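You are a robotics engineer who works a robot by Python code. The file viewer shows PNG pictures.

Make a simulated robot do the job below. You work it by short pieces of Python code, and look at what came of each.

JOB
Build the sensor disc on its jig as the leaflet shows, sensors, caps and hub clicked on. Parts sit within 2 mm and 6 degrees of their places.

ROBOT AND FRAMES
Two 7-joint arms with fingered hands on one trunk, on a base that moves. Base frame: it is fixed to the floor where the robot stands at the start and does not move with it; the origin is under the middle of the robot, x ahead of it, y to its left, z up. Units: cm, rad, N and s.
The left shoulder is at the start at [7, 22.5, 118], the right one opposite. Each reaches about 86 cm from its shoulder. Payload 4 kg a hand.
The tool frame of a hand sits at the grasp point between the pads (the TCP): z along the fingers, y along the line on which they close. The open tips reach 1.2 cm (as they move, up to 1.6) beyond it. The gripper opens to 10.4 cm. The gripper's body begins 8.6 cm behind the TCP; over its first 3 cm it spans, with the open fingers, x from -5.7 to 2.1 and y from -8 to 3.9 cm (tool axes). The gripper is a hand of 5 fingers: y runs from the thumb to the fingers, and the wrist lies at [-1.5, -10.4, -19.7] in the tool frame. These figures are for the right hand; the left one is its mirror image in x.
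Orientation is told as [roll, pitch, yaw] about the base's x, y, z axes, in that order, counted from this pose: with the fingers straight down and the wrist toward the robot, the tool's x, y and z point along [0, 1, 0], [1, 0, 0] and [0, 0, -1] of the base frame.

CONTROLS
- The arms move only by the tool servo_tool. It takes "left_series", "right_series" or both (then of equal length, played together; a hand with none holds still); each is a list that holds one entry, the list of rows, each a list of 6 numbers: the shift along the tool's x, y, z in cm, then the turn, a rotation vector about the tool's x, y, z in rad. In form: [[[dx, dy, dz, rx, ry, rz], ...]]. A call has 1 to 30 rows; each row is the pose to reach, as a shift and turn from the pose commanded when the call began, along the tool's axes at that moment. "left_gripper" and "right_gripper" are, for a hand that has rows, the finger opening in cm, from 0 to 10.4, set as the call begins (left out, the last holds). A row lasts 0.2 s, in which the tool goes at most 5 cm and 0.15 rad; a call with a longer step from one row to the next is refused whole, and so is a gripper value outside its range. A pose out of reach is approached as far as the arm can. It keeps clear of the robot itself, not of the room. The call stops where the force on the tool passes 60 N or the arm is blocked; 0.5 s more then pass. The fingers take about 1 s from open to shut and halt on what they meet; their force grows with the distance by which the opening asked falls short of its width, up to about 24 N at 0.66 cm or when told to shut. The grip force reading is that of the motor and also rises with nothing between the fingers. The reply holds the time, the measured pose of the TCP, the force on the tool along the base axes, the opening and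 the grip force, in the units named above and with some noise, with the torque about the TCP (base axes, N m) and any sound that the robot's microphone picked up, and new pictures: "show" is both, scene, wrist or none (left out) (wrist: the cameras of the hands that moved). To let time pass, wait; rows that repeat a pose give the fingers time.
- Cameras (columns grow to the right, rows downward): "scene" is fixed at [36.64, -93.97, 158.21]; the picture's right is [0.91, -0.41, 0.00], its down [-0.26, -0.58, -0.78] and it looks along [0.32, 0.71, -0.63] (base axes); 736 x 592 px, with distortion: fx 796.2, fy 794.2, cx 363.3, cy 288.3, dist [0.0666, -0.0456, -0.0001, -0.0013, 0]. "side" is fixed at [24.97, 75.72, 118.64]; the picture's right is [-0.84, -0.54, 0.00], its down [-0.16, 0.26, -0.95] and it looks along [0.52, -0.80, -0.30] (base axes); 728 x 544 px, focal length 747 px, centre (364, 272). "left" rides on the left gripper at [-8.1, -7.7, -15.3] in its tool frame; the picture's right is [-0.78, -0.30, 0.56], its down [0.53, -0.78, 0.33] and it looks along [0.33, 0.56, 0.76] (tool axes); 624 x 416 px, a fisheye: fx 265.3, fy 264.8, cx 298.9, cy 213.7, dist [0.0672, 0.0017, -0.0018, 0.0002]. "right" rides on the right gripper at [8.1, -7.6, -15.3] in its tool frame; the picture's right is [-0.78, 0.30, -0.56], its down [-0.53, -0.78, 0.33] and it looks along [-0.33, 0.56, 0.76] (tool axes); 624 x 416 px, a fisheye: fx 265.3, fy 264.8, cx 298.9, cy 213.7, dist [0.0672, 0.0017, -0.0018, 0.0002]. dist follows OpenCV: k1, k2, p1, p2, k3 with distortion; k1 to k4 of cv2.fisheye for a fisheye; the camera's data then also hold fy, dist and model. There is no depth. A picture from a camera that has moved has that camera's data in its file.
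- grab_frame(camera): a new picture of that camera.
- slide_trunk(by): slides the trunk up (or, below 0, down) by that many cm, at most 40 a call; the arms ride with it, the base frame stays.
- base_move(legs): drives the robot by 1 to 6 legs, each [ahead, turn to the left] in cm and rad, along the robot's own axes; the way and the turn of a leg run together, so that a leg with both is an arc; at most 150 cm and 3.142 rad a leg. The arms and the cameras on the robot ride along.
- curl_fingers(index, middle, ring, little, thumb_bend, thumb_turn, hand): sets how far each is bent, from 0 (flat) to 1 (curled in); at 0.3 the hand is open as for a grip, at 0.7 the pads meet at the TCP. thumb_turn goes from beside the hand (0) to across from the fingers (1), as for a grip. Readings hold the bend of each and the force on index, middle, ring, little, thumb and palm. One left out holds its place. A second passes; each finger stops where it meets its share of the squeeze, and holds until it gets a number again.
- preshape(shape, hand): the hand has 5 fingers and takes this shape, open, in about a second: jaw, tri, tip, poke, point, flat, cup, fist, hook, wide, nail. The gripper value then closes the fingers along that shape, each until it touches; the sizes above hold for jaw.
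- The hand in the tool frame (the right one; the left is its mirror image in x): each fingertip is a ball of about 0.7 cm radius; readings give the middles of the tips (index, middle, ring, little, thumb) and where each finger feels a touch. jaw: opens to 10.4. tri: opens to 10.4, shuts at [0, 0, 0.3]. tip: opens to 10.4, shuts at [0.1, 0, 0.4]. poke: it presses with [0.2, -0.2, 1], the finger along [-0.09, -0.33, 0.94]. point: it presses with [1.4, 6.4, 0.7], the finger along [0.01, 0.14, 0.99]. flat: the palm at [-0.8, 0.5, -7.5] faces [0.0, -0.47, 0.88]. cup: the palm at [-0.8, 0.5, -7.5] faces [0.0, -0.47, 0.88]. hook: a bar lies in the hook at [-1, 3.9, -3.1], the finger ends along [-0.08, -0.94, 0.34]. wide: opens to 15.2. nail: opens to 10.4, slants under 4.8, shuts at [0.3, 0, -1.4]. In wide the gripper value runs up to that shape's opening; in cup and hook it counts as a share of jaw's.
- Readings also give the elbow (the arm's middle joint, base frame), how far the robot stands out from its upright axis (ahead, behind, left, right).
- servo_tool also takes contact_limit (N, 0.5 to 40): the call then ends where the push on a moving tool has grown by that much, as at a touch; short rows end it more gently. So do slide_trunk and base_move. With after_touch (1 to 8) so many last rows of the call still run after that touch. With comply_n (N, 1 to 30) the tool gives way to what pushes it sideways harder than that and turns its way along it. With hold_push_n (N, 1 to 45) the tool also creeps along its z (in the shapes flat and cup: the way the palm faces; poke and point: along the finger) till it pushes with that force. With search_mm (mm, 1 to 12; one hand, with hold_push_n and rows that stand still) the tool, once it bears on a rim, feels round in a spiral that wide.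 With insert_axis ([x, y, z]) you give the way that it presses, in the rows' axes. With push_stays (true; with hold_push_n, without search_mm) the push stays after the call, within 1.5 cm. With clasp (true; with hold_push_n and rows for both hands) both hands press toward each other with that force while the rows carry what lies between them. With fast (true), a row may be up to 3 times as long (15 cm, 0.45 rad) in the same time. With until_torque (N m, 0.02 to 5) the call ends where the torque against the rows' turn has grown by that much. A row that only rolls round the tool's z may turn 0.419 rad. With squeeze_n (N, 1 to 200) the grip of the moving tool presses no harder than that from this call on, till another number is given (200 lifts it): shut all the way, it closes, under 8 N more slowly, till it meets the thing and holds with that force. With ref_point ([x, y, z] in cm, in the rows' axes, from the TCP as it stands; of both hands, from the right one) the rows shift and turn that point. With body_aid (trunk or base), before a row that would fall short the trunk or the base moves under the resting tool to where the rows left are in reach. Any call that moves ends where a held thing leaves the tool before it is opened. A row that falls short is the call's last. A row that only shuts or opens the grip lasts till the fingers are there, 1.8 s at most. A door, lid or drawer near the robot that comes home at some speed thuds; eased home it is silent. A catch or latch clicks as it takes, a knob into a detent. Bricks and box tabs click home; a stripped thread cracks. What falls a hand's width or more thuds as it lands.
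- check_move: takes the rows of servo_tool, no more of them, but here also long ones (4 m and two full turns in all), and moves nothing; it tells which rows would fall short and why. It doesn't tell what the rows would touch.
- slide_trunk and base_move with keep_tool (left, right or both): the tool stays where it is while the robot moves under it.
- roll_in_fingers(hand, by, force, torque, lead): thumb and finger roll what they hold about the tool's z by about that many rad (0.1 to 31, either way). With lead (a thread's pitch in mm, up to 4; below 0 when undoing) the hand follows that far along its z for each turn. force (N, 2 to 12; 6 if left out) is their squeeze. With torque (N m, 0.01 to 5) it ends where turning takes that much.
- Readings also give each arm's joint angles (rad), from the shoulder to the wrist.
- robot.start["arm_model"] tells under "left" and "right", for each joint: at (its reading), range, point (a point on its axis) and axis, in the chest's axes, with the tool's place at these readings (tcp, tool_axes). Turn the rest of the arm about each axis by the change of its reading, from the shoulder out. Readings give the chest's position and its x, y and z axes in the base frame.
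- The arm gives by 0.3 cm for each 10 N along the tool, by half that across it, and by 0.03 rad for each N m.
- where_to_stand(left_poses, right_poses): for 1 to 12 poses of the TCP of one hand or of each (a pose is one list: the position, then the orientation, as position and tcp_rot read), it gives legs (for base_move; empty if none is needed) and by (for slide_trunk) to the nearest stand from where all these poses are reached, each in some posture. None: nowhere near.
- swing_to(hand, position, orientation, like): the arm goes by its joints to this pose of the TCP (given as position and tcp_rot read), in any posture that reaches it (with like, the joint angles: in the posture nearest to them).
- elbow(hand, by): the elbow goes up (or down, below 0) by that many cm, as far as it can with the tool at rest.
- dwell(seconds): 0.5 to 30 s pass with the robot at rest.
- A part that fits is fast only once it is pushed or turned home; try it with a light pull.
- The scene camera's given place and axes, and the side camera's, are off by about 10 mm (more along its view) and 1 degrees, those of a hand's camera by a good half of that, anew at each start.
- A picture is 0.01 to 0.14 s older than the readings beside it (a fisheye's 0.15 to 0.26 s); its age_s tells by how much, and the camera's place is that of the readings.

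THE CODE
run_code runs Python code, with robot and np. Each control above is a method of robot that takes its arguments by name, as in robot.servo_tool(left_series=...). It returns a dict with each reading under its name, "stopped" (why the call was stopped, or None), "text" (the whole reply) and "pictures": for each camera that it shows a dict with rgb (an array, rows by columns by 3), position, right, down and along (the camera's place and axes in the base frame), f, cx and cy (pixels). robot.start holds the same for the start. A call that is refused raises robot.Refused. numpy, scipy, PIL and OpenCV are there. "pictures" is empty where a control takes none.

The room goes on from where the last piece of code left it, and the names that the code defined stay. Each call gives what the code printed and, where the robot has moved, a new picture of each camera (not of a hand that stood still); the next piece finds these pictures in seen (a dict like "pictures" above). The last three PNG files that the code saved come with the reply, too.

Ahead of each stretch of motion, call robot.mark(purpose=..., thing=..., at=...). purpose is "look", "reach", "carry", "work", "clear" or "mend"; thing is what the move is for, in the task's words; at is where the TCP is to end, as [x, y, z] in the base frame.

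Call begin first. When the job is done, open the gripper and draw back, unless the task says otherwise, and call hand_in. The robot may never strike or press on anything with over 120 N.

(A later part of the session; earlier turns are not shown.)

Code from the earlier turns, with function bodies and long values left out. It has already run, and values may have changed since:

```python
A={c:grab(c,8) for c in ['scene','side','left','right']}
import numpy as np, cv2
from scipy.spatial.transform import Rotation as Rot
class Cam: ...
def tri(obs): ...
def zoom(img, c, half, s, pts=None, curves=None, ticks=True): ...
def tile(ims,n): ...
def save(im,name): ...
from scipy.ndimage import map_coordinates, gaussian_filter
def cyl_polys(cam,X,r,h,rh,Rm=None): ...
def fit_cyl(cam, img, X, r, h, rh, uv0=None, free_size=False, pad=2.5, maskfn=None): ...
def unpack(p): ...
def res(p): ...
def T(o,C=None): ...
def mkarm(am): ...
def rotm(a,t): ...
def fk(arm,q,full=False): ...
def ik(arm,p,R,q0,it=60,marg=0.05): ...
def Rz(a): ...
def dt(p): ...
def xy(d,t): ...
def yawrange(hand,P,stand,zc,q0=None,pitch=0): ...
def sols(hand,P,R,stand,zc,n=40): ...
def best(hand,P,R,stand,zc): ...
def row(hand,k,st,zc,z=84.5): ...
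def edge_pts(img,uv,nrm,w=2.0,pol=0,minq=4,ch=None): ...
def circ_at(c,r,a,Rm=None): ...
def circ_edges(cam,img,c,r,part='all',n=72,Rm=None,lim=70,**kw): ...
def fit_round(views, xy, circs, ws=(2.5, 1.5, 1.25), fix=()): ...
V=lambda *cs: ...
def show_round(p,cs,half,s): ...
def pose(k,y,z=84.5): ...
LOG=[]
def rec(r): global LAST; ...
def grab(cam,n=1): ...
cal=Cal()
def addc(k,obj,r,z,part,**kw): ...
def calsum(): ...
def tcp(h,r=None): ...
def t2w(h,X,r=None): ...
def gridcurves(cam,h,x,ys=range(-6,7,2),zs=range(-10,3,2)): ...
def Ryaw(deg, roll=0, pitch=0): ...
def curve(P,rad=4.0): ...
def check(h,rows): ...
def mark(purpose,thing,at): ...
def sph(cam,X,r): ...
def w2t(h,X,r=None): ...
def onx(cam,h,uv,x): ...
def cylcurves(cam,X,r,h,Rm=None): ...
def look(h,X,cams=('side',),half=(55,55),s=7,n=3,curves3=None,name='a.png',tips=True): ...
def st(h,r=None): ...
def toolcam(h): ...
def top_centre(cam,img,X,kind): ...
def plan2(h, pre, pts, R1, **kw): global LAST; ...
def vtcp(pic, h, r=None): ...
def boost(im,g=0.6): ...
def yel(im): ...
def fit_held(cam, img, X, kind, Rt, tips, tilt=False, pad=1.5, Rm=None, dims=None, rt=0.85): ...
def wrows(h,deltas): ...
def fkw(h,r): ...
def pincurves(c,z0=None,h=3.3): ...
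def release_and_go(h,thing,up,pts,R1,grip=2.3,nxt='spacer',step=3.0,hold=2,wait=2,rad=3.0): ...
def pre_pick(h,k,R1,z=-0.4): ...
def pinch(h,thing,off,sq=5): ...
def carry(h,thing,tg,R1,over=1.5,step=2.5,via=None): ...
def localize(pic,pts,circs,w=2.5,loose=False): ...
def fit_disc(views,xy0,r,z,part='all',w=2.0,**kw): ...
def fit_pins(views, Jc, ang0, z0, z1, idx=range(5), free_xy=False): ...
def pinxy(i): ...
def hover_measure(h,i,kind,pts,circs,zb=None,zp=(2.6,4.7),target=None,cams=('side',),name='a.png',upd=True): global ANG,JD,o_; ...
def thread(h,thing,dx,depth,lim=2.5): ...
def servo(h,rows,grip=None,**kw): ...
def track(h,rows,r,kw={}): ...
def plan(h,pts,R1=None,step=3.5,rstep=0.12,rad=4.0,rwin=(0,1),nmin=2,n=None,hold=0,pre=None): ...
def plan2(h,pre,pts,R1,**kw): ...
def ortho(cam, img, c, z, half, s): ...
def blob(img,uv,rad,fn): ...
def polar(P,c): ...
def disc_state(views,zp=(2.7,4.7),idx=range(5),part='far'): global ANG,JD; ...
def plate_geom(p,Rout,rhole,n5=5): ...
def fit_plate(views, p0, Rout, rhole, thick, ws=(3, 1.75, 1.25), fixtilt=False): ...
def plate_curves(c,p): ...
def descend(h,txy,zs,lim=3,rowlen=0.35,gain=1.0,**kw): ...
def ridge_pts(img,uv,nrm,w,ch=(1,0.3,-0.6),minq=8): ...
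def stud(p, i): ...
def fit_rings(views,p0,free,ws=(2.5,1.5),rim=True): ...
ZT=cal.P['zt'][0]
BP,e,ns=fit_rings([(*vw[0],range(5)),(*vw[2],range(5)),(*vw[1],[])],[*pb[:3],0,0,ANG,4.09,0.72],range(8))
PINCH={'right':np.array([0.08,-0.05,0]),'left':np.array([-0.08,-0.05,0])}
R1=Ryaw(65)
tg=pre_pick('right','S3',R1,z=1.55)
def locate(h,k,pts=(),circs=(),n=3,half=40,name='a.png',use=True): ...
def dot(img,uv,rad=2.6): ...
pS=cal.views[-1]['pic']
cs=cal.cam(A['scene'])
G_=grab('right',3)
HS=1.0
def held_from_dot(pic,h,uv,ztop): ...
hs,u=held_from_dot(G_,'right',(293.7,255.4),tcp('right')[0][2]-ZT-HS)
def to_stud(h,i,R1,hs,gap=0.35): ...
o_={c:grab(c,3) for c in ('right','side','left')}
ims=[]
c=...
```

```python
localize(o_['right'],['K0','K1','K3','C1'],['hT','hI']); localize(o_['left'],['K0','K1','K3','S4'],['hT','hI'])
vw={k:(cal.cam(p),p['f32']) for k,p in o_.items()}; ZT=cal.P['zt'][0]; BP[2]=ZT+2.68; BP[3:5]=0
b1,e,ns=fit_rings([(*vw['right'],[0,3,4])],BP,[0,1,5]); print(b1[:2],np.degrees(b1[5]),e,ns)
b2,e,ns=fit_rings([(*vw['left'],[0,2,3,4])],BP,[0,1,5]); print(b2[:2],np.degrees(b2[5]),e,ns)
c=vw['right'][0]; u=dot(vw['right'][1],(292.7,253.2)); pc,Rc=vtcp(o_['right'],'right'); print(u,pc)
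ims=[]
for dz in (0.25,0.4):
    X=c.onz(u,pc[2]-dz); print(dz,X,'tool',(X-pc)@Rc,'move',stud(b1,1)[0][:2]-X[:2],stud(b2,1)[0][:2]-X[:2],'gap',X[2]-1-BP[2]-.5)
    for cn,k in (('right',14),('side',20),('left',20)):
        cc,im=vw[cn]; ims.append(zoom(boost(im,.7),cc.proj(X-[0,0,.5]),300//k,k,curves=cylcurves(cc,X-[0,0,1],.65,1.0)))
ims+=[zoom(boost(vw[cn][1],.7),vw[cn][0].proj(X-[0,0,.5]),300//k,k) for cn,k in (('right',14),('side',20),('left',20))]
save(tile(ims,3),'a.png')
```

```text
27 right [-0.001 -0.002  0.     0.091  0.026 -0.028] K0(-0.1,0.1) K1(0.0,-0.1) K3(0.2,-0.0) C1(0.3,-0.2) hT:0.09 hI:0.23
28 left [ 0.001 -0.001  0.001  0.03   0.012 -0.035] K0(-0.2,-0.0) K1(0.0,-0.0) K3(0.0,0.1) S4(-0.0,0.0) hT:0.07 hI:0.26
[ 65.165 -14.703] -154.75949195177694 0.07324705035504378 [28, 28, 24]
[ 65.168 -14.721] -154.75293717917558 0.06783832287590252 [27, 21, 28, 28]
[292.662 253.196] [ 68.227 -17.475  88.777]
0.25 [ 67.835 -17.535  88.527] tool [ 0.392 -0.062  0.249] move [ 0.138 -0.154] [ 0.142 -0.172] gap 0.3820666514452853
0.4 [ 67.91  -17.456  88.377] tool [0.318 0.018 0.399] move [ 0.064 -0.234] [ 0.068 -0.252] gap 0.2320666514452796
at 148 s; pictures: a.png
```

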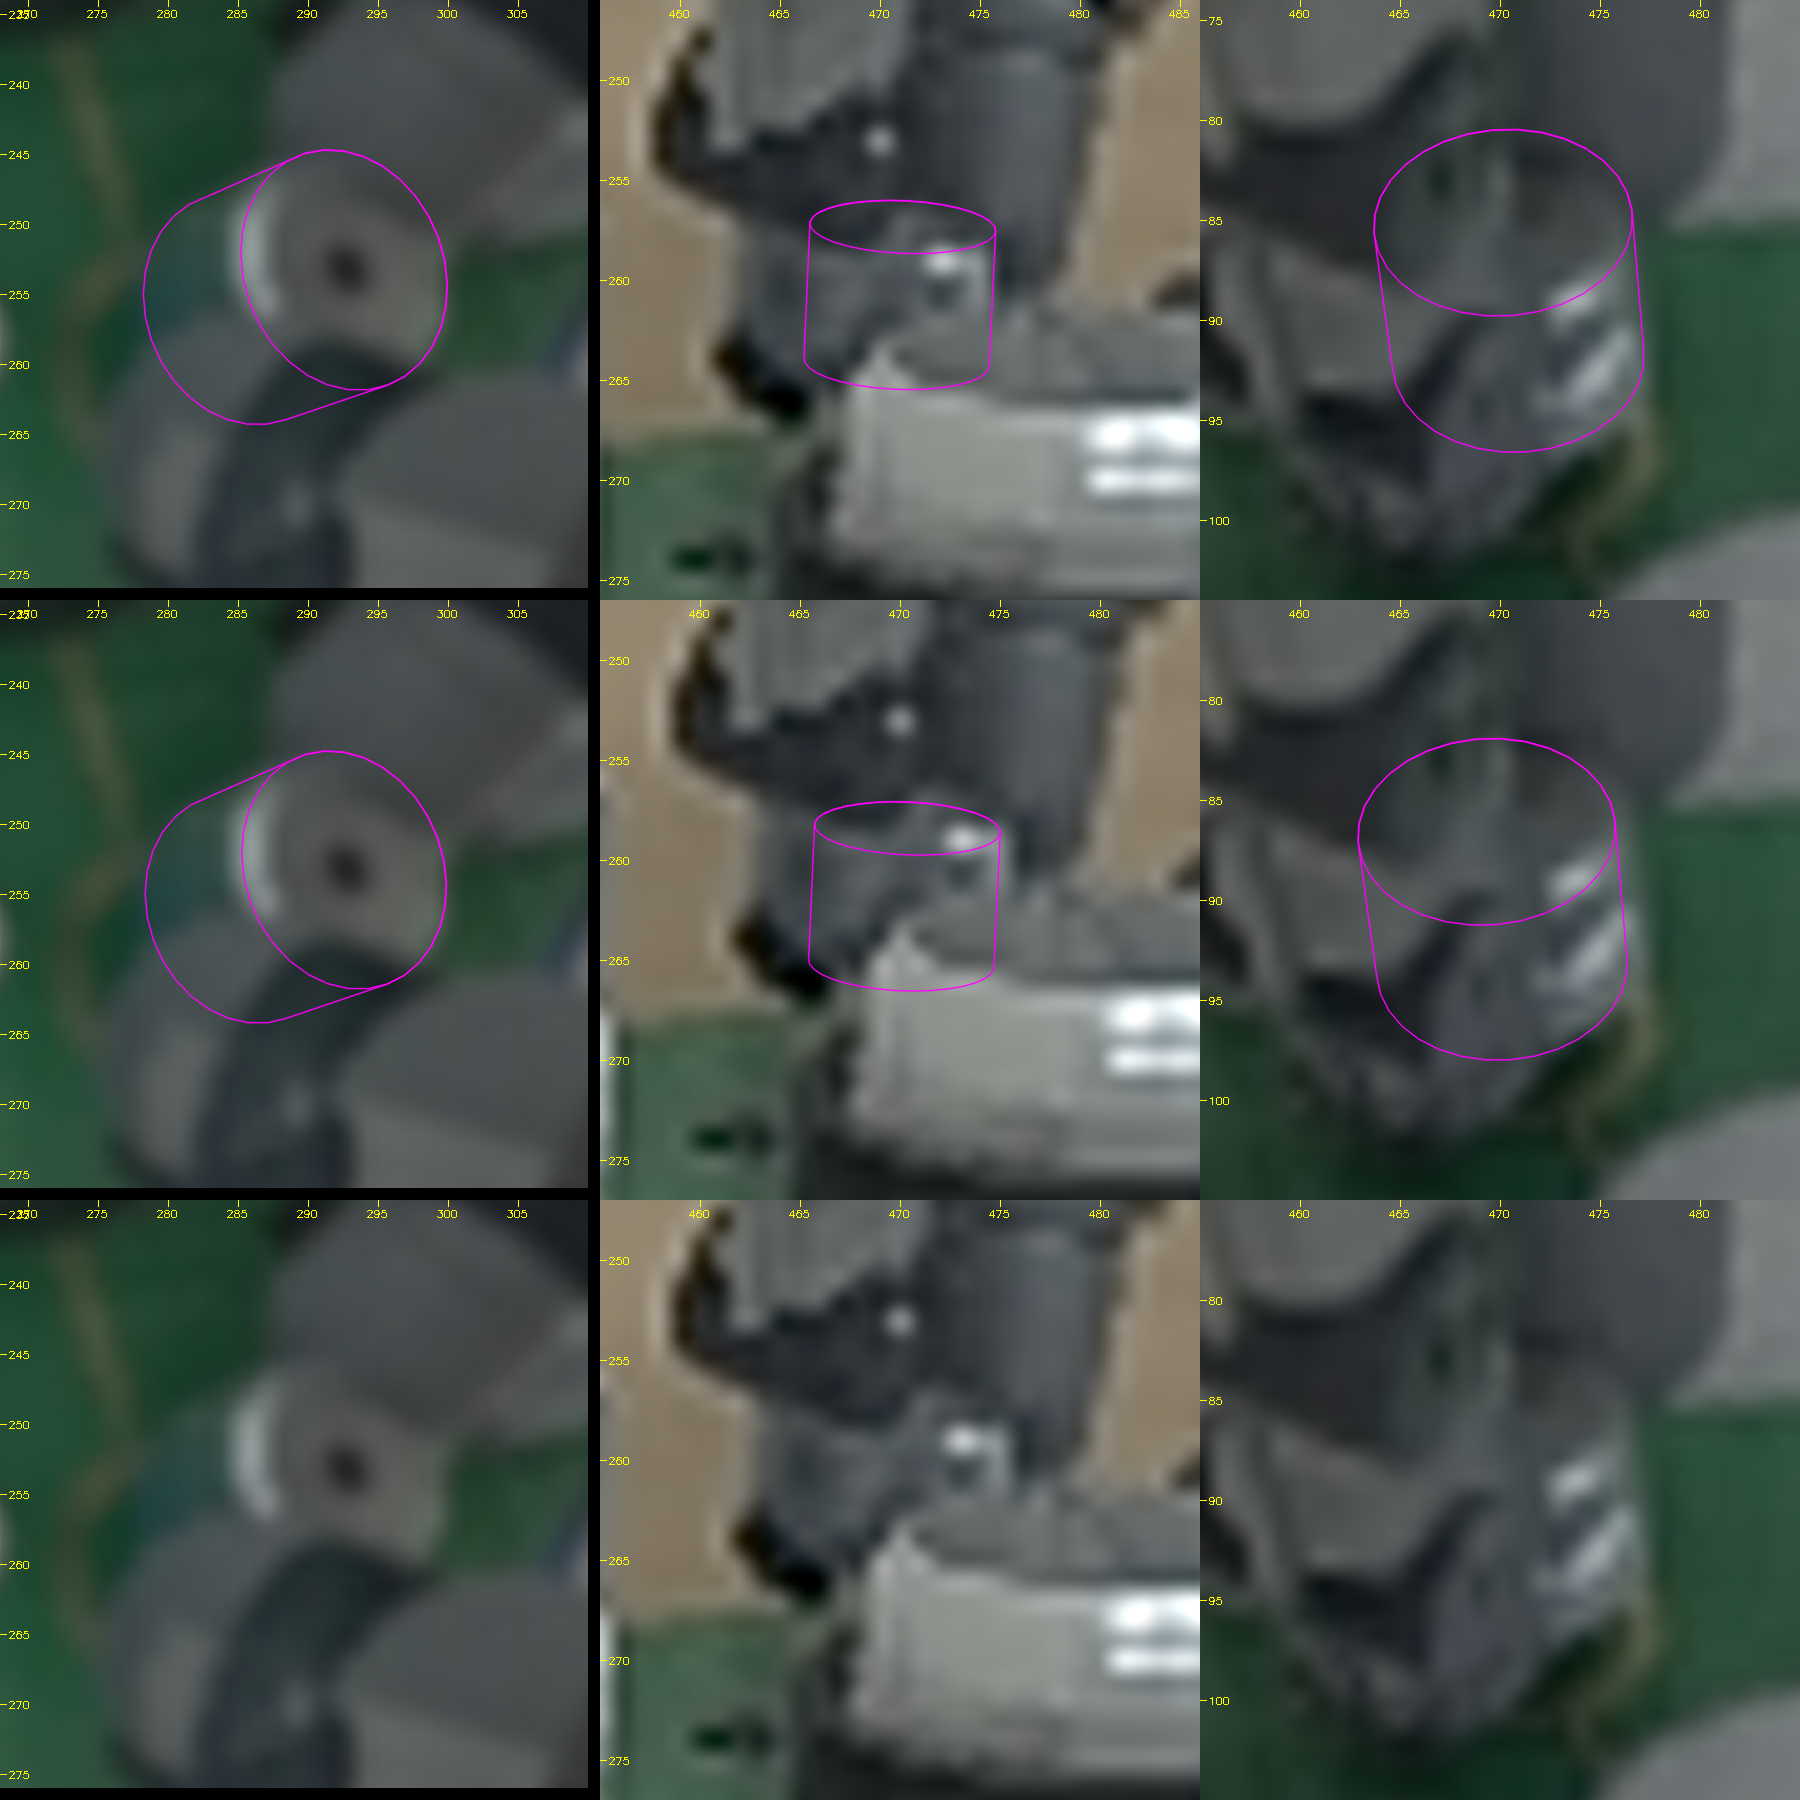

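```python
BP[:2]=b1[:2]; BP[5]=b1[5]
p=tcp('right')[0]; txy=p[:2]+[0.15,-0.16]; zs_=p[2]-0.38-0.5
mark('work','sensor',np.r_[txy,zs_])
r=descend('right',txy,[p[2]-0.2,zs_-0.1],lim=3,rowlen=0.15); print('above seat',tcp('right')[0][2]-zs_)
o_=look('right',stud(BP,1)[0]+[0,0,.8],cams=('left',),half=(30,30),s=10,tips=False,n=2)
```

```text
right t=148.5 stop: None p [ 68.21 -17.69  88.58] rp [ 0.001 -0.001] yaw 65.00 F [-0.2, -0.5, -0.3] mF None open 0.59 gf 10.2 ff [9.4, 0.0, 0.1, 0.0, 9.5, 0.0] tips [0.18 0.9  0.44] [ 0.25 -1.17  0.32] q [ 1.2   0.38 -1.59  1.48  1.53 -0.79 -0.49]
   >> ['right_touch: [[0.18, 0.48, 0.46], -, -, -, [0.08, -0.67, 0.38]]']
   err [-0.03 -0.04  0.06]
   off line [-0.07 -0.03]
right t=150.6 stop: stopped in row 6 (right hand): the force on the tool changed by as much as was asked; the commanded pose now lies on the row's line, as far along as the tool got p [ 68.24 -17.54  87.98] rp [ 0.001 -0.001] yaw 65.00 F [-0.7, 1.0, 0.6] mF None open 0.52 gf 10.2 ff [9.4, 0.1, 0.0, 0.1, 9.2, 0.1] tips [0.2  0.65 0.3 ] [-0.17 -1.01  0.2 ] q [ 1.18  0.37 -1.59  1.46  1.52 -0.78 -0.5 ]
   >> ['right_touch: [[0.11, 0.51, 0.29], -, -, -, [0.02, -0.8, 0.28]]', 'heard: snap', "stopped in row 6 (right hand): the force on the tool changed by as much as was asked; the commanded pose now lies on the row's line, as far along as the tool got"]
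   off line [-0.04  0.12]
above seat 0.060000000000002274
at 151 s; pictures: scene, right, side, a.png
```

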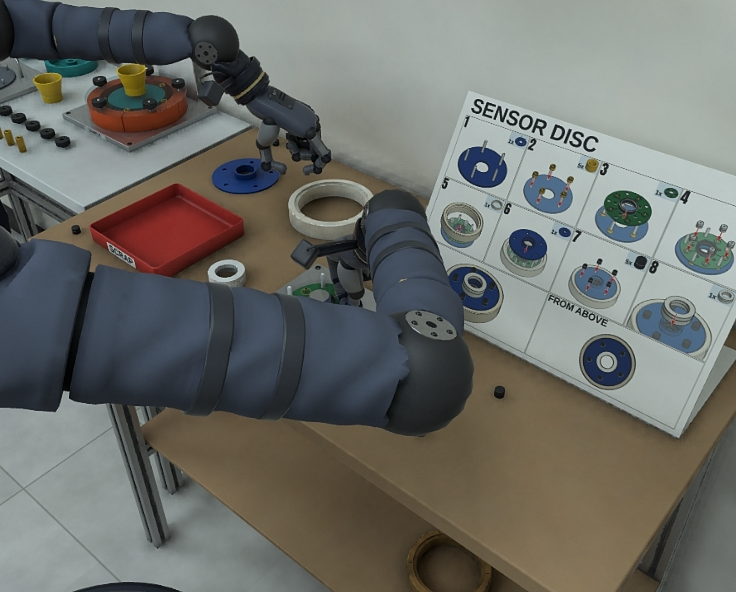

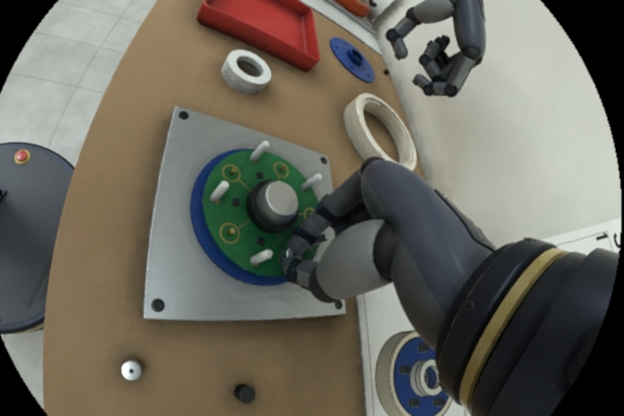

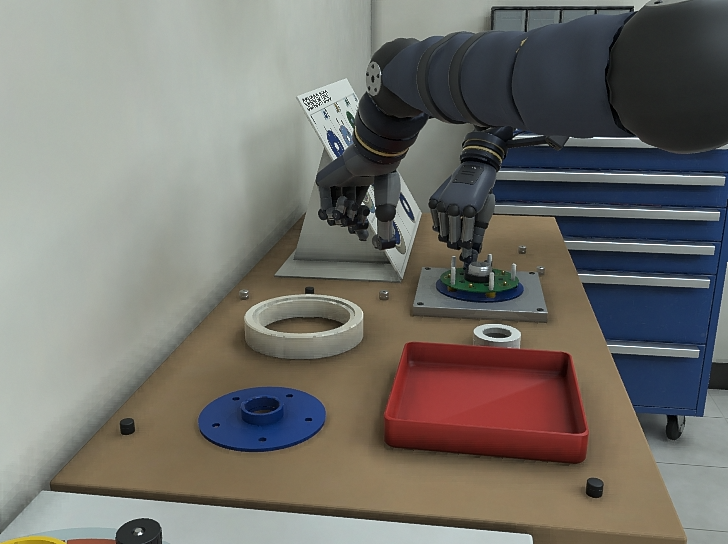

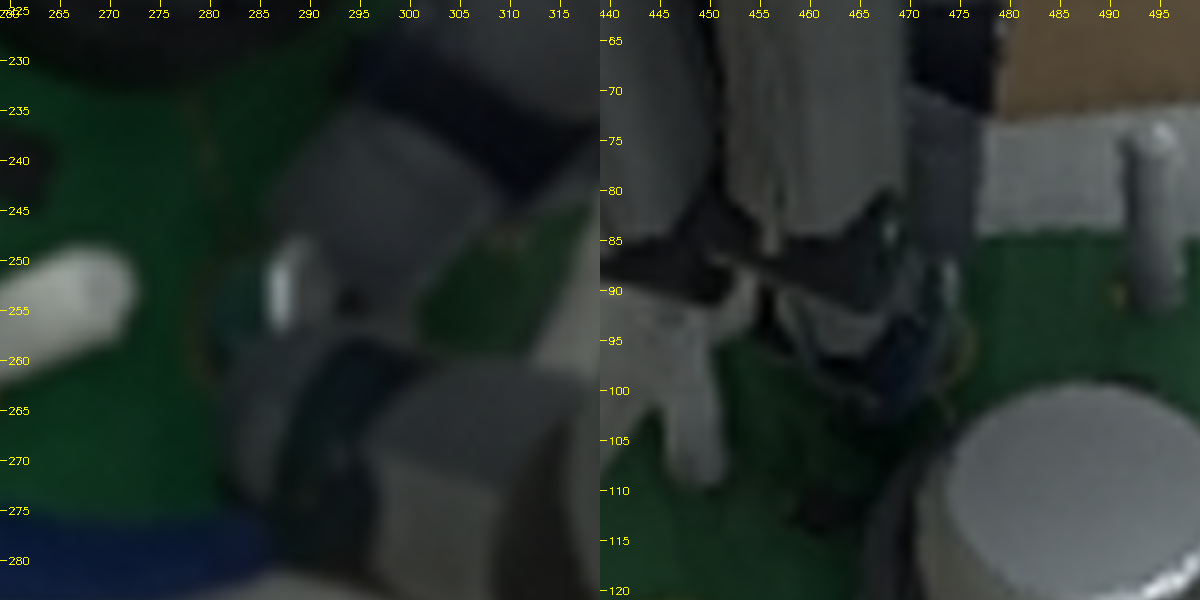

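```python
# exact camera-in-tool relation, averaged over all still views
def mount(h):
    ts=[];Rs=[]
    for l_ in LOGP[h]: ts.append(l_[0]); Rs.append(l_[1])
    return np.mean(ts,0),Rot.from_matrix(np.array(Rs)).mean().as_matrix()
NOM={'right':(np.array([8.1,-7.6,-15.3]),np.array([[-0.78,0.30,-0.56],[-0.53,-0.78,0.33],[-0.33,0.56,0.76]]).T),'left':(np.array([-8.1,-7.7,-15.3]),np.array([[-0.78,-0.30,0.56],[0.53,-0.78,0.33],[0.33,0.56,0.76]]).T)}
LOGP={'left':[],'right':[]}
for v_ in cal.views:
    h=v_['pic']['name']
    if h not in LOGP: continue
    c0=Cam({k:x for k,x in v_['pic'].items() if k not in('rgb','f32','_c')})
    cand=[(np.linalg.norm((c0.t-tcp(h,l)[0])@tcp(h,l)[1]-NOM[h][0]),i) for i,l in enumerate([robot.start]+LOG) ]
    d_,i=min(cand); p,R=tcp(h,([robot.start]+LOG)[i])
    if d_<0.25: LOGP[h].append(((c0.t-p)@R,R.T@c0.R))
MOUNT={h:mount(h) for h in LOGP}
for h in LOGP: print(h,len(LOGP[h]),MOUNT[h][0],np.std([x[0] for x in LOGP[h]],0))
def vtcp(pic,h,r=None):
    c1=cal.cam(pic); d=cal.P['cam_'+h]; Rn=c1.R@Rot.from_rotvec(d[:3]).as_matrix().T; tn=c1.t-Rn@d[3:]
    R=Rn@MOUNT[h][1].T; return tn-R@MOUNT[h][0],R
def held_from_dot(pic,h,uv,ztop):
    c=cal.cam(pic); p,R=vtcp(pic,h); u=dot(pic['f32'],uv); o=(c.t-p)@R; d=c.ray(u)@R
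    return o+d*(ztop-o[2])/d[2],u
def sensor_xy(k,uv_scene):
    cs=cal.cam(A['scene']); return cs.onz(dot(A['scene']['f32'],uv_scene,2.0),cal.P['zt'][0]+HS)[:2]
R1=Ryaw(79); tg=np.r_[sensor_xy('S2',(420.8,426.5)),ZT+1.5]-R1@PINCH['right']; p0=tcp('right')[0]
release_and_go('right','sensor',3.2,[np.r_[tg[:2],p0[2]+3.4],tg],R1,grip=2.0,nxt='sensor')
def locate_s(h,pts,circs=(),name='a.png',guess=None):
    p=grab(h,3); localize(p,pts,circs); c=cal.cam(p); pc,Rc=vtcp(p,h); ZT=cal.P['zt'][0]
    g=c.proj(pc+Rc@np.r_[PINCH[h][:2],pc[2]-ZT-HS]) if guess is None else np.array(guess,float)
    L=gaussian_filter(p['f32'].mean(-1),0.8)-gaussian_filter(p['f32'].mean(-1),2.0); x0,y0=int(g[0])-3,int(g[1])-3; sub=L[y0:y0+8,x0:x0+8]; j=np.unravel_index(sub.argmin(),sub.shape)
    u=dot(p['f32'],(x0+j[1],y0+j[0])); X=c.onz(u,ZT+HS); off=(X-pc)@Rc; tp=np.array(LAST[h+'_fingertips'])[[0,4]]
    print('dot',u,'in tool',off,'tips mid',tp.mean(0))
    save(zoom(boost(p['f32'],0.7),u,40,9,curves=cylcurves(c,X-[0,0,HS],.65,HS)+[sph(c,x,0.7) for x in pc+tp@Rc.T]),name); return off
off=locate_s('right',['C1','K1','K2'])
Sc=grab('scene',3); LW=grab('left',3); localize(LW,['K0','K1','K3','S4'],['hT','hI'])
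ims=[]
for p,k in ((Sc,14),(LW,12)):
    c=cal.cam(p); C=stud(BP,1)[0]; ims.append(zoom(boost(p['f32'],.7),c.proj(C),300//k,k,curves=cylcurves(c,C,.65,1.0)))
save(tile(ims,2),'b.png')
```

```text
left 8 [ -8.105  -7.64  -15.336] [0.063 0.077 0.06 ]
right 15 [  8.16   -7.649 -15.26 ] [0.067 0.073 0.103]
right t=152.7 stop: None p [ 68.4  -17.56  91.09] rp [ 0.    -0.001] yaw 65.00 F [0.1, -0.1, -0.7] mF None open 2.04 gf 0.1 ff [0.0, 0.0, 0.0, 0.0, 0.1, 0.0] tips [0.   1.74 0.42] [ 0.02 -1.83  0.31] q [ 1.23  0.39 -1.56  1.52  1.53 -0.83 -0.46]
   err [ 0.16 -0.02 -0.07]
right t=155.6 stop: None p [ 68.63 -38.53  85.38] rp [0.    0.002] yaw 78.87 F [0.0, 0.7, -0.1] mF [-0.28, -0.29, 0.11] open 2.04 gf 0.0 ff [0.1, 0.1, 0.1, 0.0, 0.0, 0.1] tips [0.   1.74 0.42] [ 0.02 -1.83  0.31] q [ 1.06  0.8  -1.46  1.5   1.87 -1.   -1.27]
   err [ 0.17  0.02 -0.08]
29 right [ 0.     0.001  0.001 -0.056  0.03   0.021] C1(-2.5,-1.3) K1(0.6,-0.2) K2(-0.5,-3.2) 
dot [292.579 253.053] in tool [ 0.171 -0.039  0.294] tips mid [ 0.01  -0.045  0.365]
30 left [ 0.001 -0.001  0.001  0.027  0.016 -0.029] K0(-0.2,-0.1) K1(0.0,-0.0) K3(0.0,0.1) S4(-0.0,0.0) hT:0.08 hI:0.22
at 156 s; pictures: scene, right, side, a.png, b.png
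```

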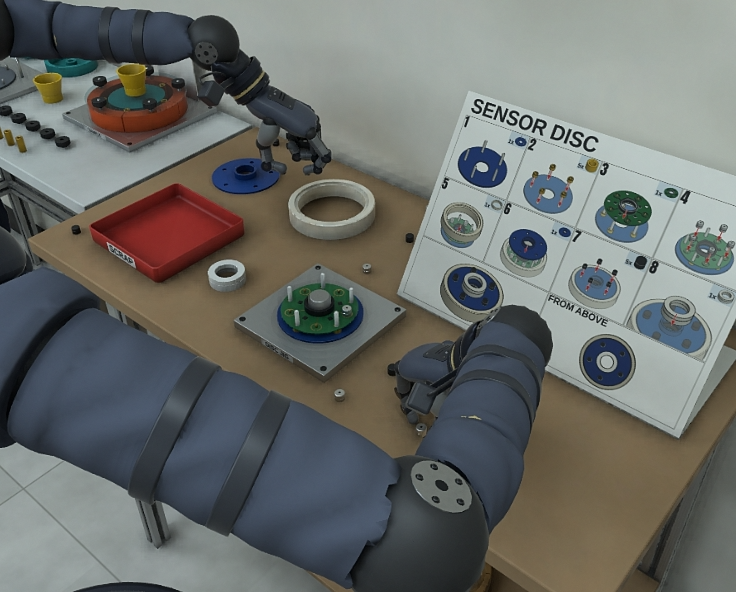

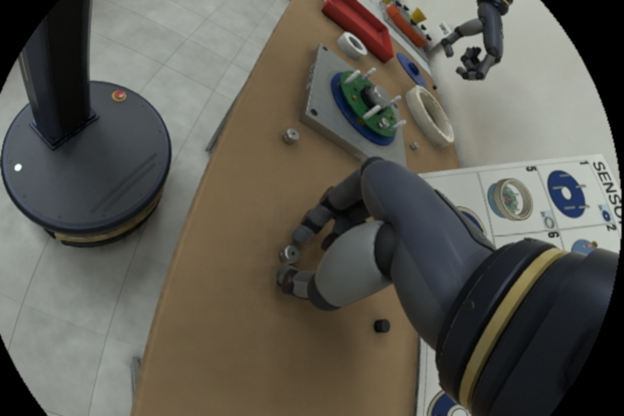

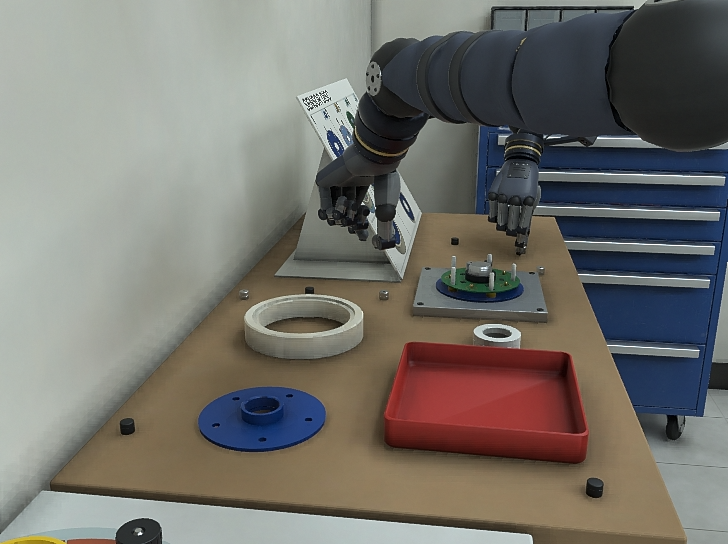

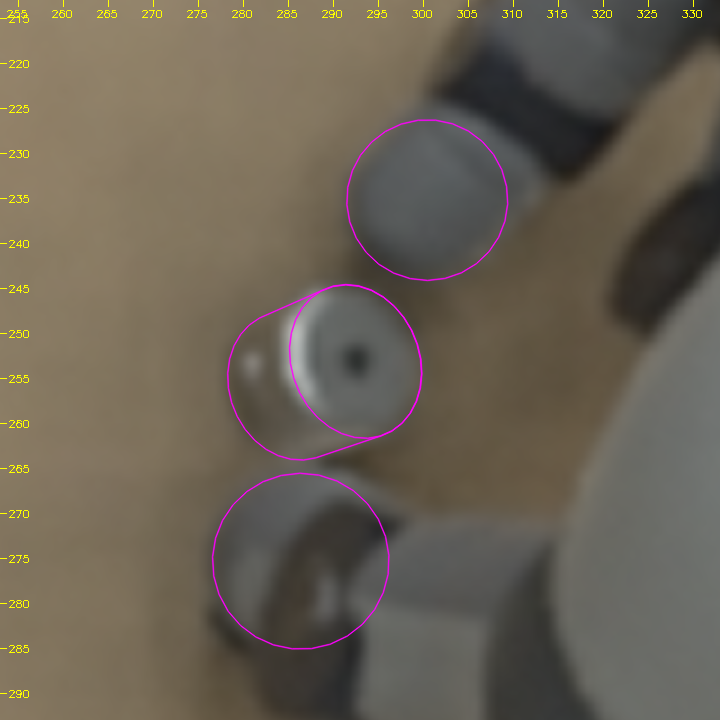

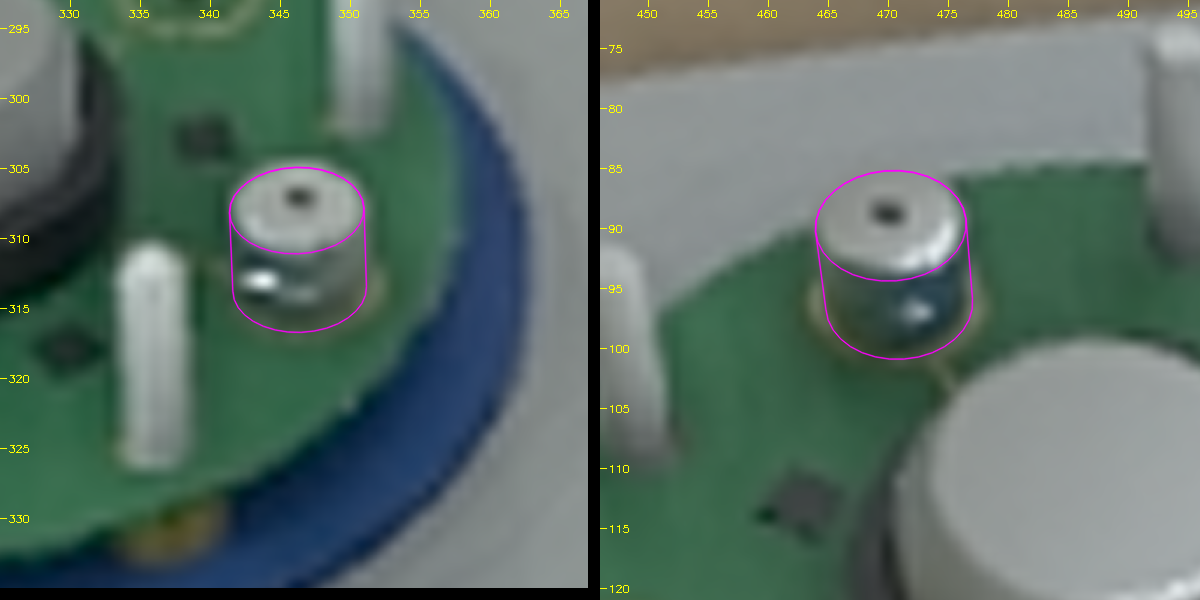

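```python
cal.views[29]['pts']={'K1':cal.views[29]['pts']['K1']}; cal.solve(4); ZT=cal.P['zt'][0]
def find_dot(p,g,win=3,rad=2.2):
    L=gaussian_filter(p['f32'].mean(-1),0.7)-gaussian_filter(p['f32'].mean(-1),1.8); x0,y0=int(round(g[0]))-win,int(round(g[1]))-win; sub=L[y0:y0+2*win+1,x0:x0+2*win+1]; j=np.unravel_index(sub.argmin(),sub.shape)
    return dot(p['f32'],(x0+j[1],y0+j[0]),rad)
def dot3(pics,X,win=1):
    ob=[(cal.cam(p),find_dot(p,cal.cam(p).proj(X),win)) for p in pics]; Y=tri(ob); return Y,np.array([c.proj(Y)-u for c,u in ob]).round(2).tolist()
for k in ('S4','S1'):
    Y,e=dot3([Sc,LW],np.r_[cal.P[k],ZT+1.1]); print(k,Y,Y[2]-ZT,cal.P[k],e)
b2,e,ns=fit_rings([(cal.cam(LW),LW['f32'],[0,2,3,4]),(cal.cam(Sc),Sc['f32'],[0,2,3,4])],BP,[0,1,2,5]); print(b2,b2[2]-ZT)
Y,e=dot3([Sc,LW],stud(b2,1)[0]+[0,0,1.1]); print(Y-stud(b2,1)[0],e)
```

```text
S4 [75.856 -7.022 85.172] 1.2043424825357647 [75.861 -7.054] [[-0.22, 0.2], [-0.34, -0.18]]
S1 [ 61.837 -29.342  85.048] 1.0800020261957712 [ 61.805 -29.36 ] [[-0.01, 0.0], [-0.01, -0.01]]
[ 65.139 -14.768  86.646   0.      0.     -2.689   4.1     0.69 ] 2.677743591017645
[0.014 0.008 1.139] [[-0.08, 0.05], [-0.11, -0.06]]
at 156 s; pictures: none, as the robot has not moved
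```

```python
HS=1.12; BP=b2.copy(); BP[2]=ZT+2.68
r=pinch('right','sensor',PINCH['right'][:2]+[0.14,0.0],sq=7)
def held_now(h,pts=()):
    p=grab(h,2); v=cal.addview(p); ZT=cal.P['zt'][0]; c=cal.cam(p); pc,Rc=vtcp(p,h); zt_=tcp(h)[0][2]-ZT-HS
    u=find_dot(p,c.proj(pc+Rc@np.r_[PINCH[h][:2],zt_]),3,2.6); hs,u=held_from_dot(p,h,u,zt_); print('held',hs,u); return hs
hs=held_now('right')
def stud_measure(h,i,hs,pts,circs,ids,other=None,name='a.png'):
    global o_,BP
    o_={c:grab(c,3) for c in (h,)+tuple(other or ())}; p=o_[h]; localize(p,pts,circs); ZT=cal.P['zt'][0]; BP[2]=ZT+2.68
    c=cal.cam(p); b1,e,ns=fit_rings([(c,p['f32'],ids)],BP,[0,1,5]); print('board',b1[:2]-BP[:2],np.degrees(b1[5]-BP[5]).round(2),round(e,2),ns); BP=b1
    pc,Rc=vtcp(p,h); u=find_dot(p,c.proj(pc+Rc@hs),4,2.6); X=c.onz(u,(pc+Rc@hs)[2]); C=stud(BP,i)[0]
    gap=X[2]-HS-BP[2]-.5; mv=C[:2]-X[:2]; print('dot',u,'tool',(X-pc)@Rc,'move',mv,'gap',round(gap,2))
    ims=[]
    for cn,pp in o_.items():
        if cn in('left','right') and cn!=h: localize(pp,*OTHER[cn])
        k=12 if cn==h else 18; cc=cal.cam(pp)
        ims.append(zoom(boost(pp['f32'],.7),cc.proj(X-[0,0,.7]),300//k,k,curves=cylcurves(cc,X-[0,0,HS],.65,HS-.06)+cylcurves(cc,C,.19,.5)))
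    save(tile(ims,3),name); return mv,gap
OTHER={'left':(['K0','K3','S4'],['hT','hI'])}
r=to_stud('right',0,Ryaw(79),hs)
mv,gap=stud_measure('right',0,hs,['K0','K1'],['hT','hI'],[4,3],other=('side','left'))
```

```text
right t=157.3 stop: None p [ 68.51 -38.78  85.1 ] rp [0.    0.004] yaw 78.87 F [-0.1, 0.0, 1.5] mF [0.09, -0.04, 1.99] open 2.17 gf 2.2 ff [4.7, 0.0, 0.0, 0.0, 5.0, 0.1] tips [0.09 1.07 0.19] [ 0.11 -1.2   0.13] q [ 1.05  0.8  -1.46  1.5   1.86 -1.   -1.27]
   >> ['right_touch: [[0.05, 0.54, 0.25], -, -, -, [0.03, -0.6, 0.22]]']
right t=158.8 stop: None p [ 68.52 -38.69  85.08] rp [0.    0.002] yaw 78.87 F [-1.1, 0.3, 2.6] mF [-0.04, -0.4, 4.09] open 1.49 gf 7.0 ff [6.5, 0.0, 0.0, 0.0, 4.8, 0.0] tips [0.14 1.09 0.27] [ 0.02 -1.17  0.17] q [ 1.05  0.8  -1.46  1.5   1.86 -1.   -1.27]
   >> ['right_touch: [[0.21, 0.75, 0.56], -, -, -, [0.19, -0.58, 0.31]]']
held [ 0.089  0.015 -0.008] [295.92  251.964]
right t=161.9 stop: None p [ 63.29 -18.37  90.9 ] rp [0.    0.003] yaw 79.32 F [-0.1, 0.1, 0.1] mF None open 1.38 gf 6.5 ff [4.9, 0.0, 0.0, 0.1, 5.0, 0.0] tips [0.14 1.25 0.29] [ 0.05 -1.06  0.15] q [ 1.19  0.42 -1.54  1.61  1.6  -0.92 -0.67]
   >> ['right_touch: [[0.12, 0.7, 0.35], -, -, -, [0.15, -0.5, 0.32]]']
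   err [-0.01  0.01  0.12]
right t=163.1 stop: None p [ 63.29 -18.55  89.34] rp [0.    0.003] yaw 79.32 F [-0.2, 1.1, -0.5] mF None open 1.37 gf 6.9 ff [4.6, 0.0, 0.1, 0.0, 4.7, 0.0] tips [0.14 1.25 0.29] [ 0.05 -1.06  0.15] q [ 1.16  0.41 -1.54  1.59  1.58 -0.91 -0.69]
   >> ['right_touch: [[0.12, 0.74, 0.26], -, -, -, [0.21, -0.55, 0.23]]']
   err [-0.02 -0.17  0.13]
   off line [-0.01 -0.18]
right t=164.0 stop: None p [ 63.43 -18.27  88.45] rp [0.    0.003] yaw 79.32 F [0.8, -0.2, 0.9] mF [0.26, -0.01, -0.11] open 1.37 gf 7.1 ff [4.6, 0.0, 0.0, 0.0, 4.8, 0.1] tips [0.14 1.25 0.29] [ 0.05 -1.06  0.15] q [ 1.15  0.4  -1.55  1.57  1.58 -0.9  -0.7 ]
   >> ['right_touch: [[0.03, 0.71, 0.34], -, -, -, [0.09, -0.69, 0.3]]']
   err [ 0.12 -0.03 -0.06]
32 right [ 0.001  0.     0.     0.017 -0.041  0.029] K0(-0.1,-0.0) K1(-0.0,0.4) hT:0.10 hI:0.13
board [-0.017  0.012] -0.06 0.07 [22, 0]
dot [295.425 252.064] tool [ 0.132 -0.021 -0.008] move [-0.033 -0.065] gap 0.21
33 left [ 0.001 -0.001  0.001  0.024  0.019 -0.027] K0(-0.1,-0.0) K3(0.0,0.0) S4(-0.0,0.0) hT:0.09 hI:0.24
at 164 s; pictures: scene, right, side, a.png
```

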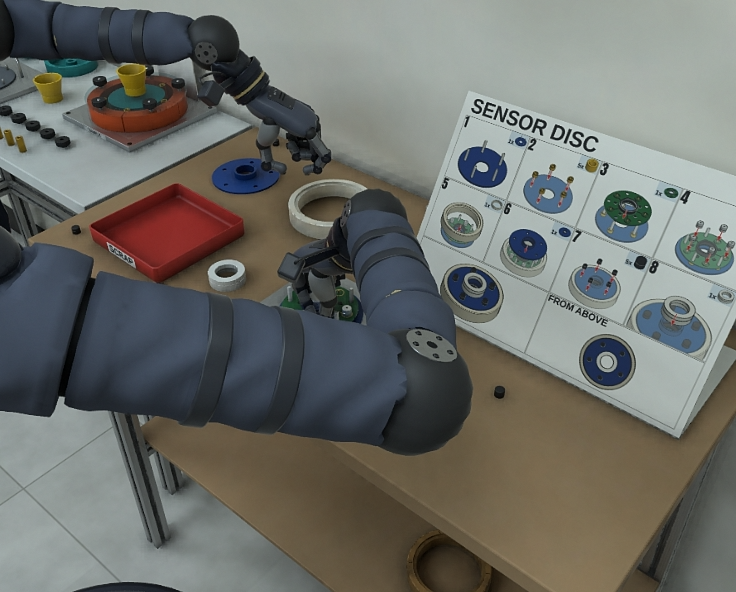

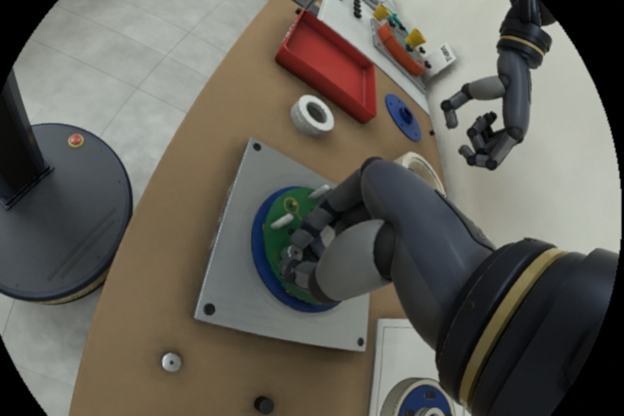

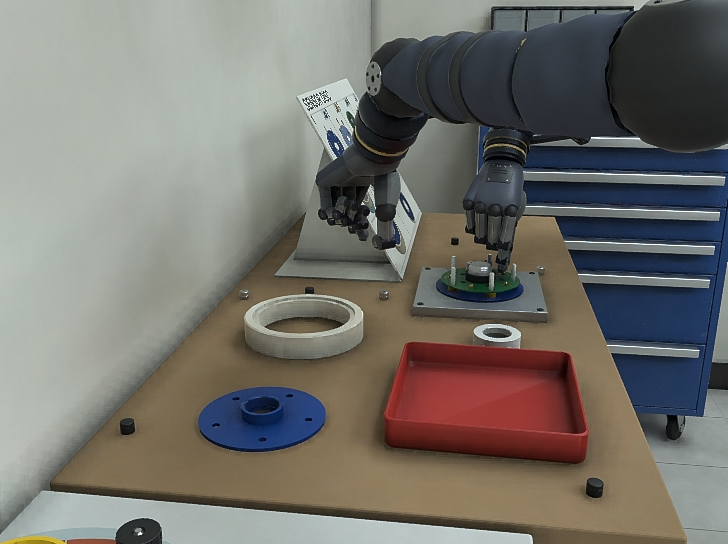

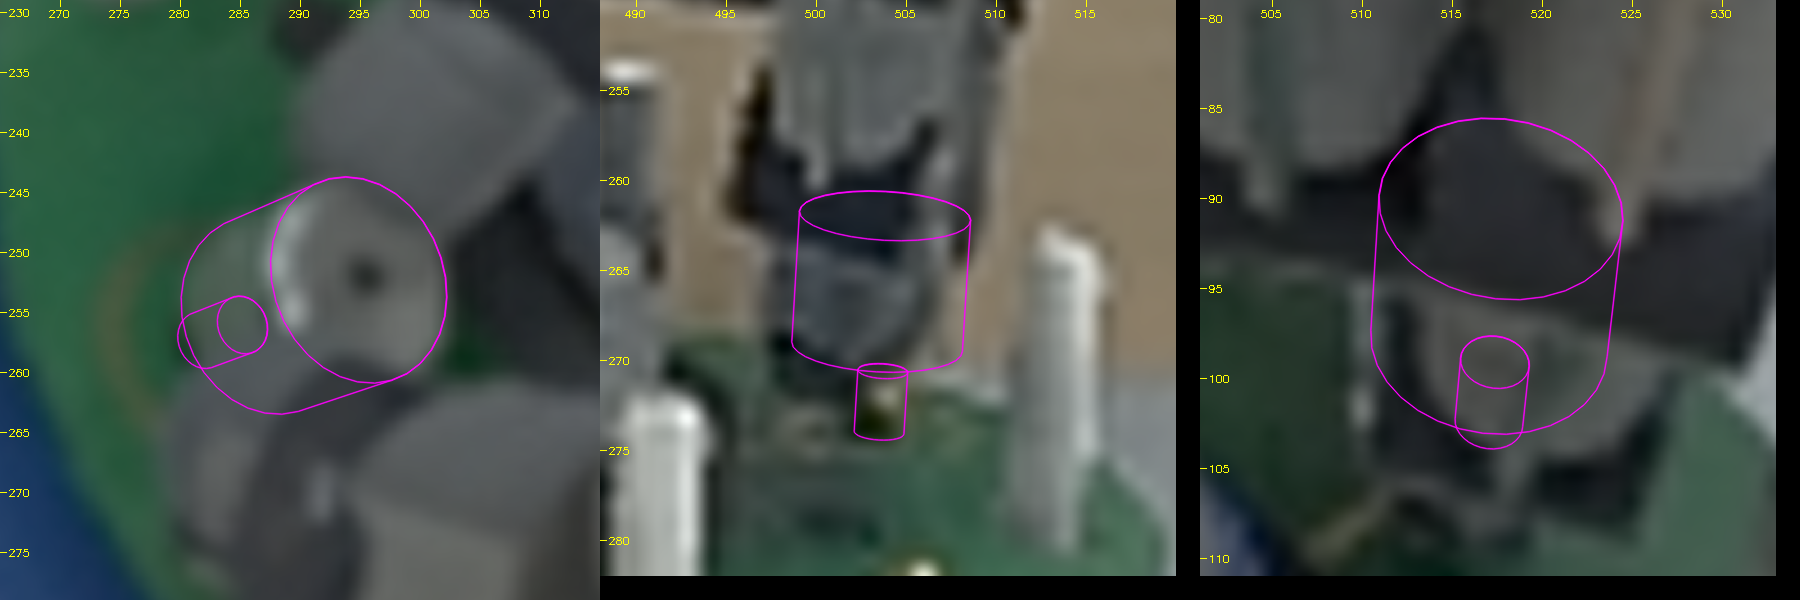

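```python
def click_on(h,thing,mv,gap,depth=0.5,lim=4,extra=0.2):
    p=tcp(h)[0]; txy=p[:2]+mv; zs=p[2]-gap-depth
    mark('work',thing,np.r_[txy,zs])
    r=descend(h,txy,[zs-extra],lim=lim,rowlen=0.15); print('above seat',round(tcp(h)[0][2]-zs,2),'heard' in r['text']); return r
r=click_on('right','sensor',mv,gap)
```

```text
right t=166.2 stop: stopped in row 7 (right hand): the force on the tool changed by as much as was asked; the commanded pose now lies on the row's line, as far along as the tool got p [ 63.3  -18.24  87.89] rp [0.    0.003] yaw 79.32 F [-1.1, 0.7, 0.4] mF None open 1.38 gf 6.8 ff [4.9, 0.0, 0.0, 0.1, 5.1, 0.0] tips [0.08 1.06 0.34] [ 0.03 -1.19  0.17] q [ 1.13  0.4  -1.55  1.56  1.57 -0.89 -0.71]
   >> ['right_touch: [[0.08, 0.69, 0.29], -, -, -, [0.1, -0.62, 0.35]]', 'heard: snap', "stopped in row 7 (right hand): the force on the tool changed by as much as was asked; the commanded pose now lies on the row's line, as far along as the tool got"]
   off line [-0.1  0.1]
above seat 0.15 True
at 166 s; pictures: scene, right, side
```

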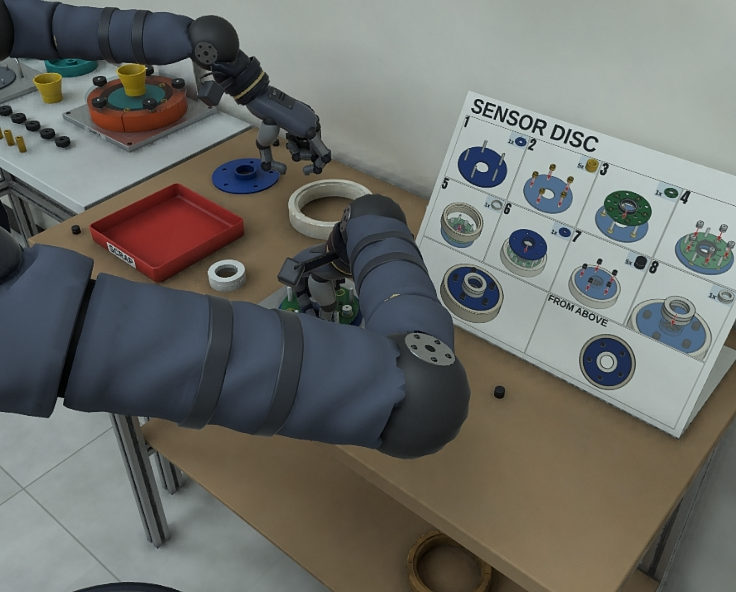

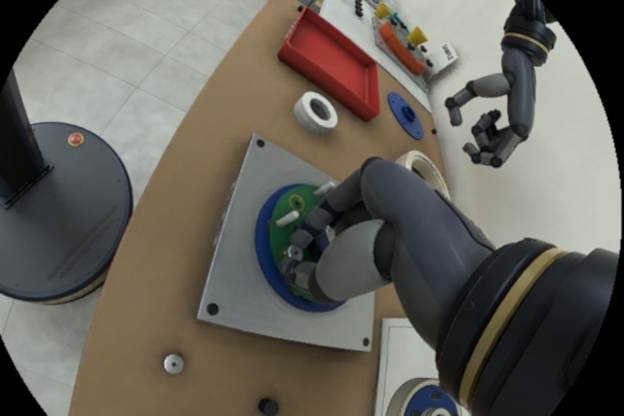

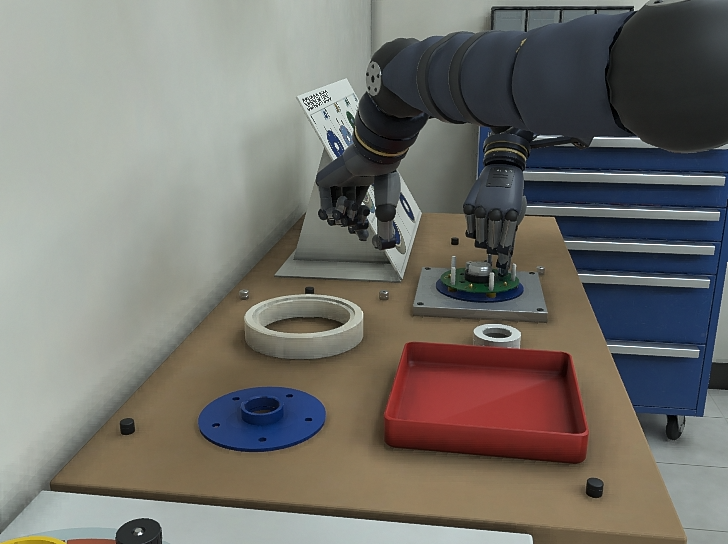

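```python
R1=Ryaw(7); tg=np.r_[61.83,-29.35,ZT+1.6]-R1@PINCH['right']; p0=tcp('right')[0]
release_and_go('right','sensor',3.3,[np.r_[tg[:2],p0[2]+3.5],tg],R1,grip=2.1,nxt='sensor')
off=locate_s('right',['C1','K1','K0','K2'])
def seat_check(ids,ringids,lpts=(['K0','K3','S4'],['hT','hI']),pics=None):
    global Sc,LW,BP
    if pics is None:
        Sc=grab('scene',3); LW=grab('left',3); localize(LW,*lpts); pics=[Sc,LW]
    ZT=cal.P['zt'][0]; BP[2]=ZT+2.68
    BP,e,ns=fit_rings([(cal.cam(p),p['f32'],ringids) for p in pics],BP,[0,1,5]); print('board',BP[:2]-cal.P['J'],np.degrees(BP[5]),ns)
    for i in ids:
        Y,e=dot3(pics,stud(BP,i)[0]+[0,0,1.12]); print('sensor',i,Y-stud(BP,i)[0],e)
    ims=[]
    for p in pics:
        c=cal.cam(p); k=8 if p['name'] in('scene','side') else 6
        ims.append(zoom(p['rgb'],c.proj(BP[:3]),(400//k,300//k),k,curves=sum([cylcurves(c,stud(BP,i)[0],.65,1.06) for i in ids],[])))
    save(tile(ims,2),'b.png')
seat_check([0,1],[2,3,4])
```

```text
right t=168.1 stop: None p [ 63.3  -18.41  91.23] rp [0.    0.003] yaw 79.21 F [-0.3, -0.1, -0.8] mF None open 1.93 gf 0.1 ff [0.1, 0.0, 0.1, 0.0, 0.1, 0.1] tips [0.06 1.7  0.44] [ 0.03 -1.78  0.34] q [ 1.18  0.42 -1.52  1.62  1.59 -0.94 -0.66]
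   err [-0.   -0.17  0.05]
right t=171.8 stop: None p [ 61.94 -29.45  85.54] rp [0.003 0.001] yaw 7.19 F [-0.6, 0.0, 0.0] mF [0.02, 0.04, 0.04] open 1.96 gf 0.0 ff [0.1, 0.0, 0.0, 0.0, 0.0, 0.0] tips [0.1  1.8  0.41] [ 0.03 -1.78  0.34] q [ 0.82  0.72 -1.45  2.09  0.35 -1.13  1.02]
   err [ 0.03 -0.06 -0.03]
34 right [-0.001  0.    -0.001  0.024 -0.016 -0.042] C1(1.3,4.4) K1(-0.1,-0.1) K0(0.2,0.1) K2(-0.2,0.3) 
dot [290.631 253.547] in tool [ 0.195 -0.045  0.532] tips mid [0.065 0.01  0.375]
35 left [ 0.    -0.001  0.001  0.019  0.016 -0.018] K0(-0.1,-0.1) K3(0.0,0.0) S4(-0.0,-0.0) hT:0.09 hI:0.24
board [-0.017  0.071] -154.4607841809359 [28, 3, 0, 22, 28, 28]
sensor 0 [0.451 0.103 1.409] [[-3.47, 1.5], [-4.59, -2.56]]
sensor 1 [-0.003  0.009  1.131] [[0.03, -0.02], [0.04, 0.02]]
at 172 s; pictures: scene, right, side, a.png, b.png
```

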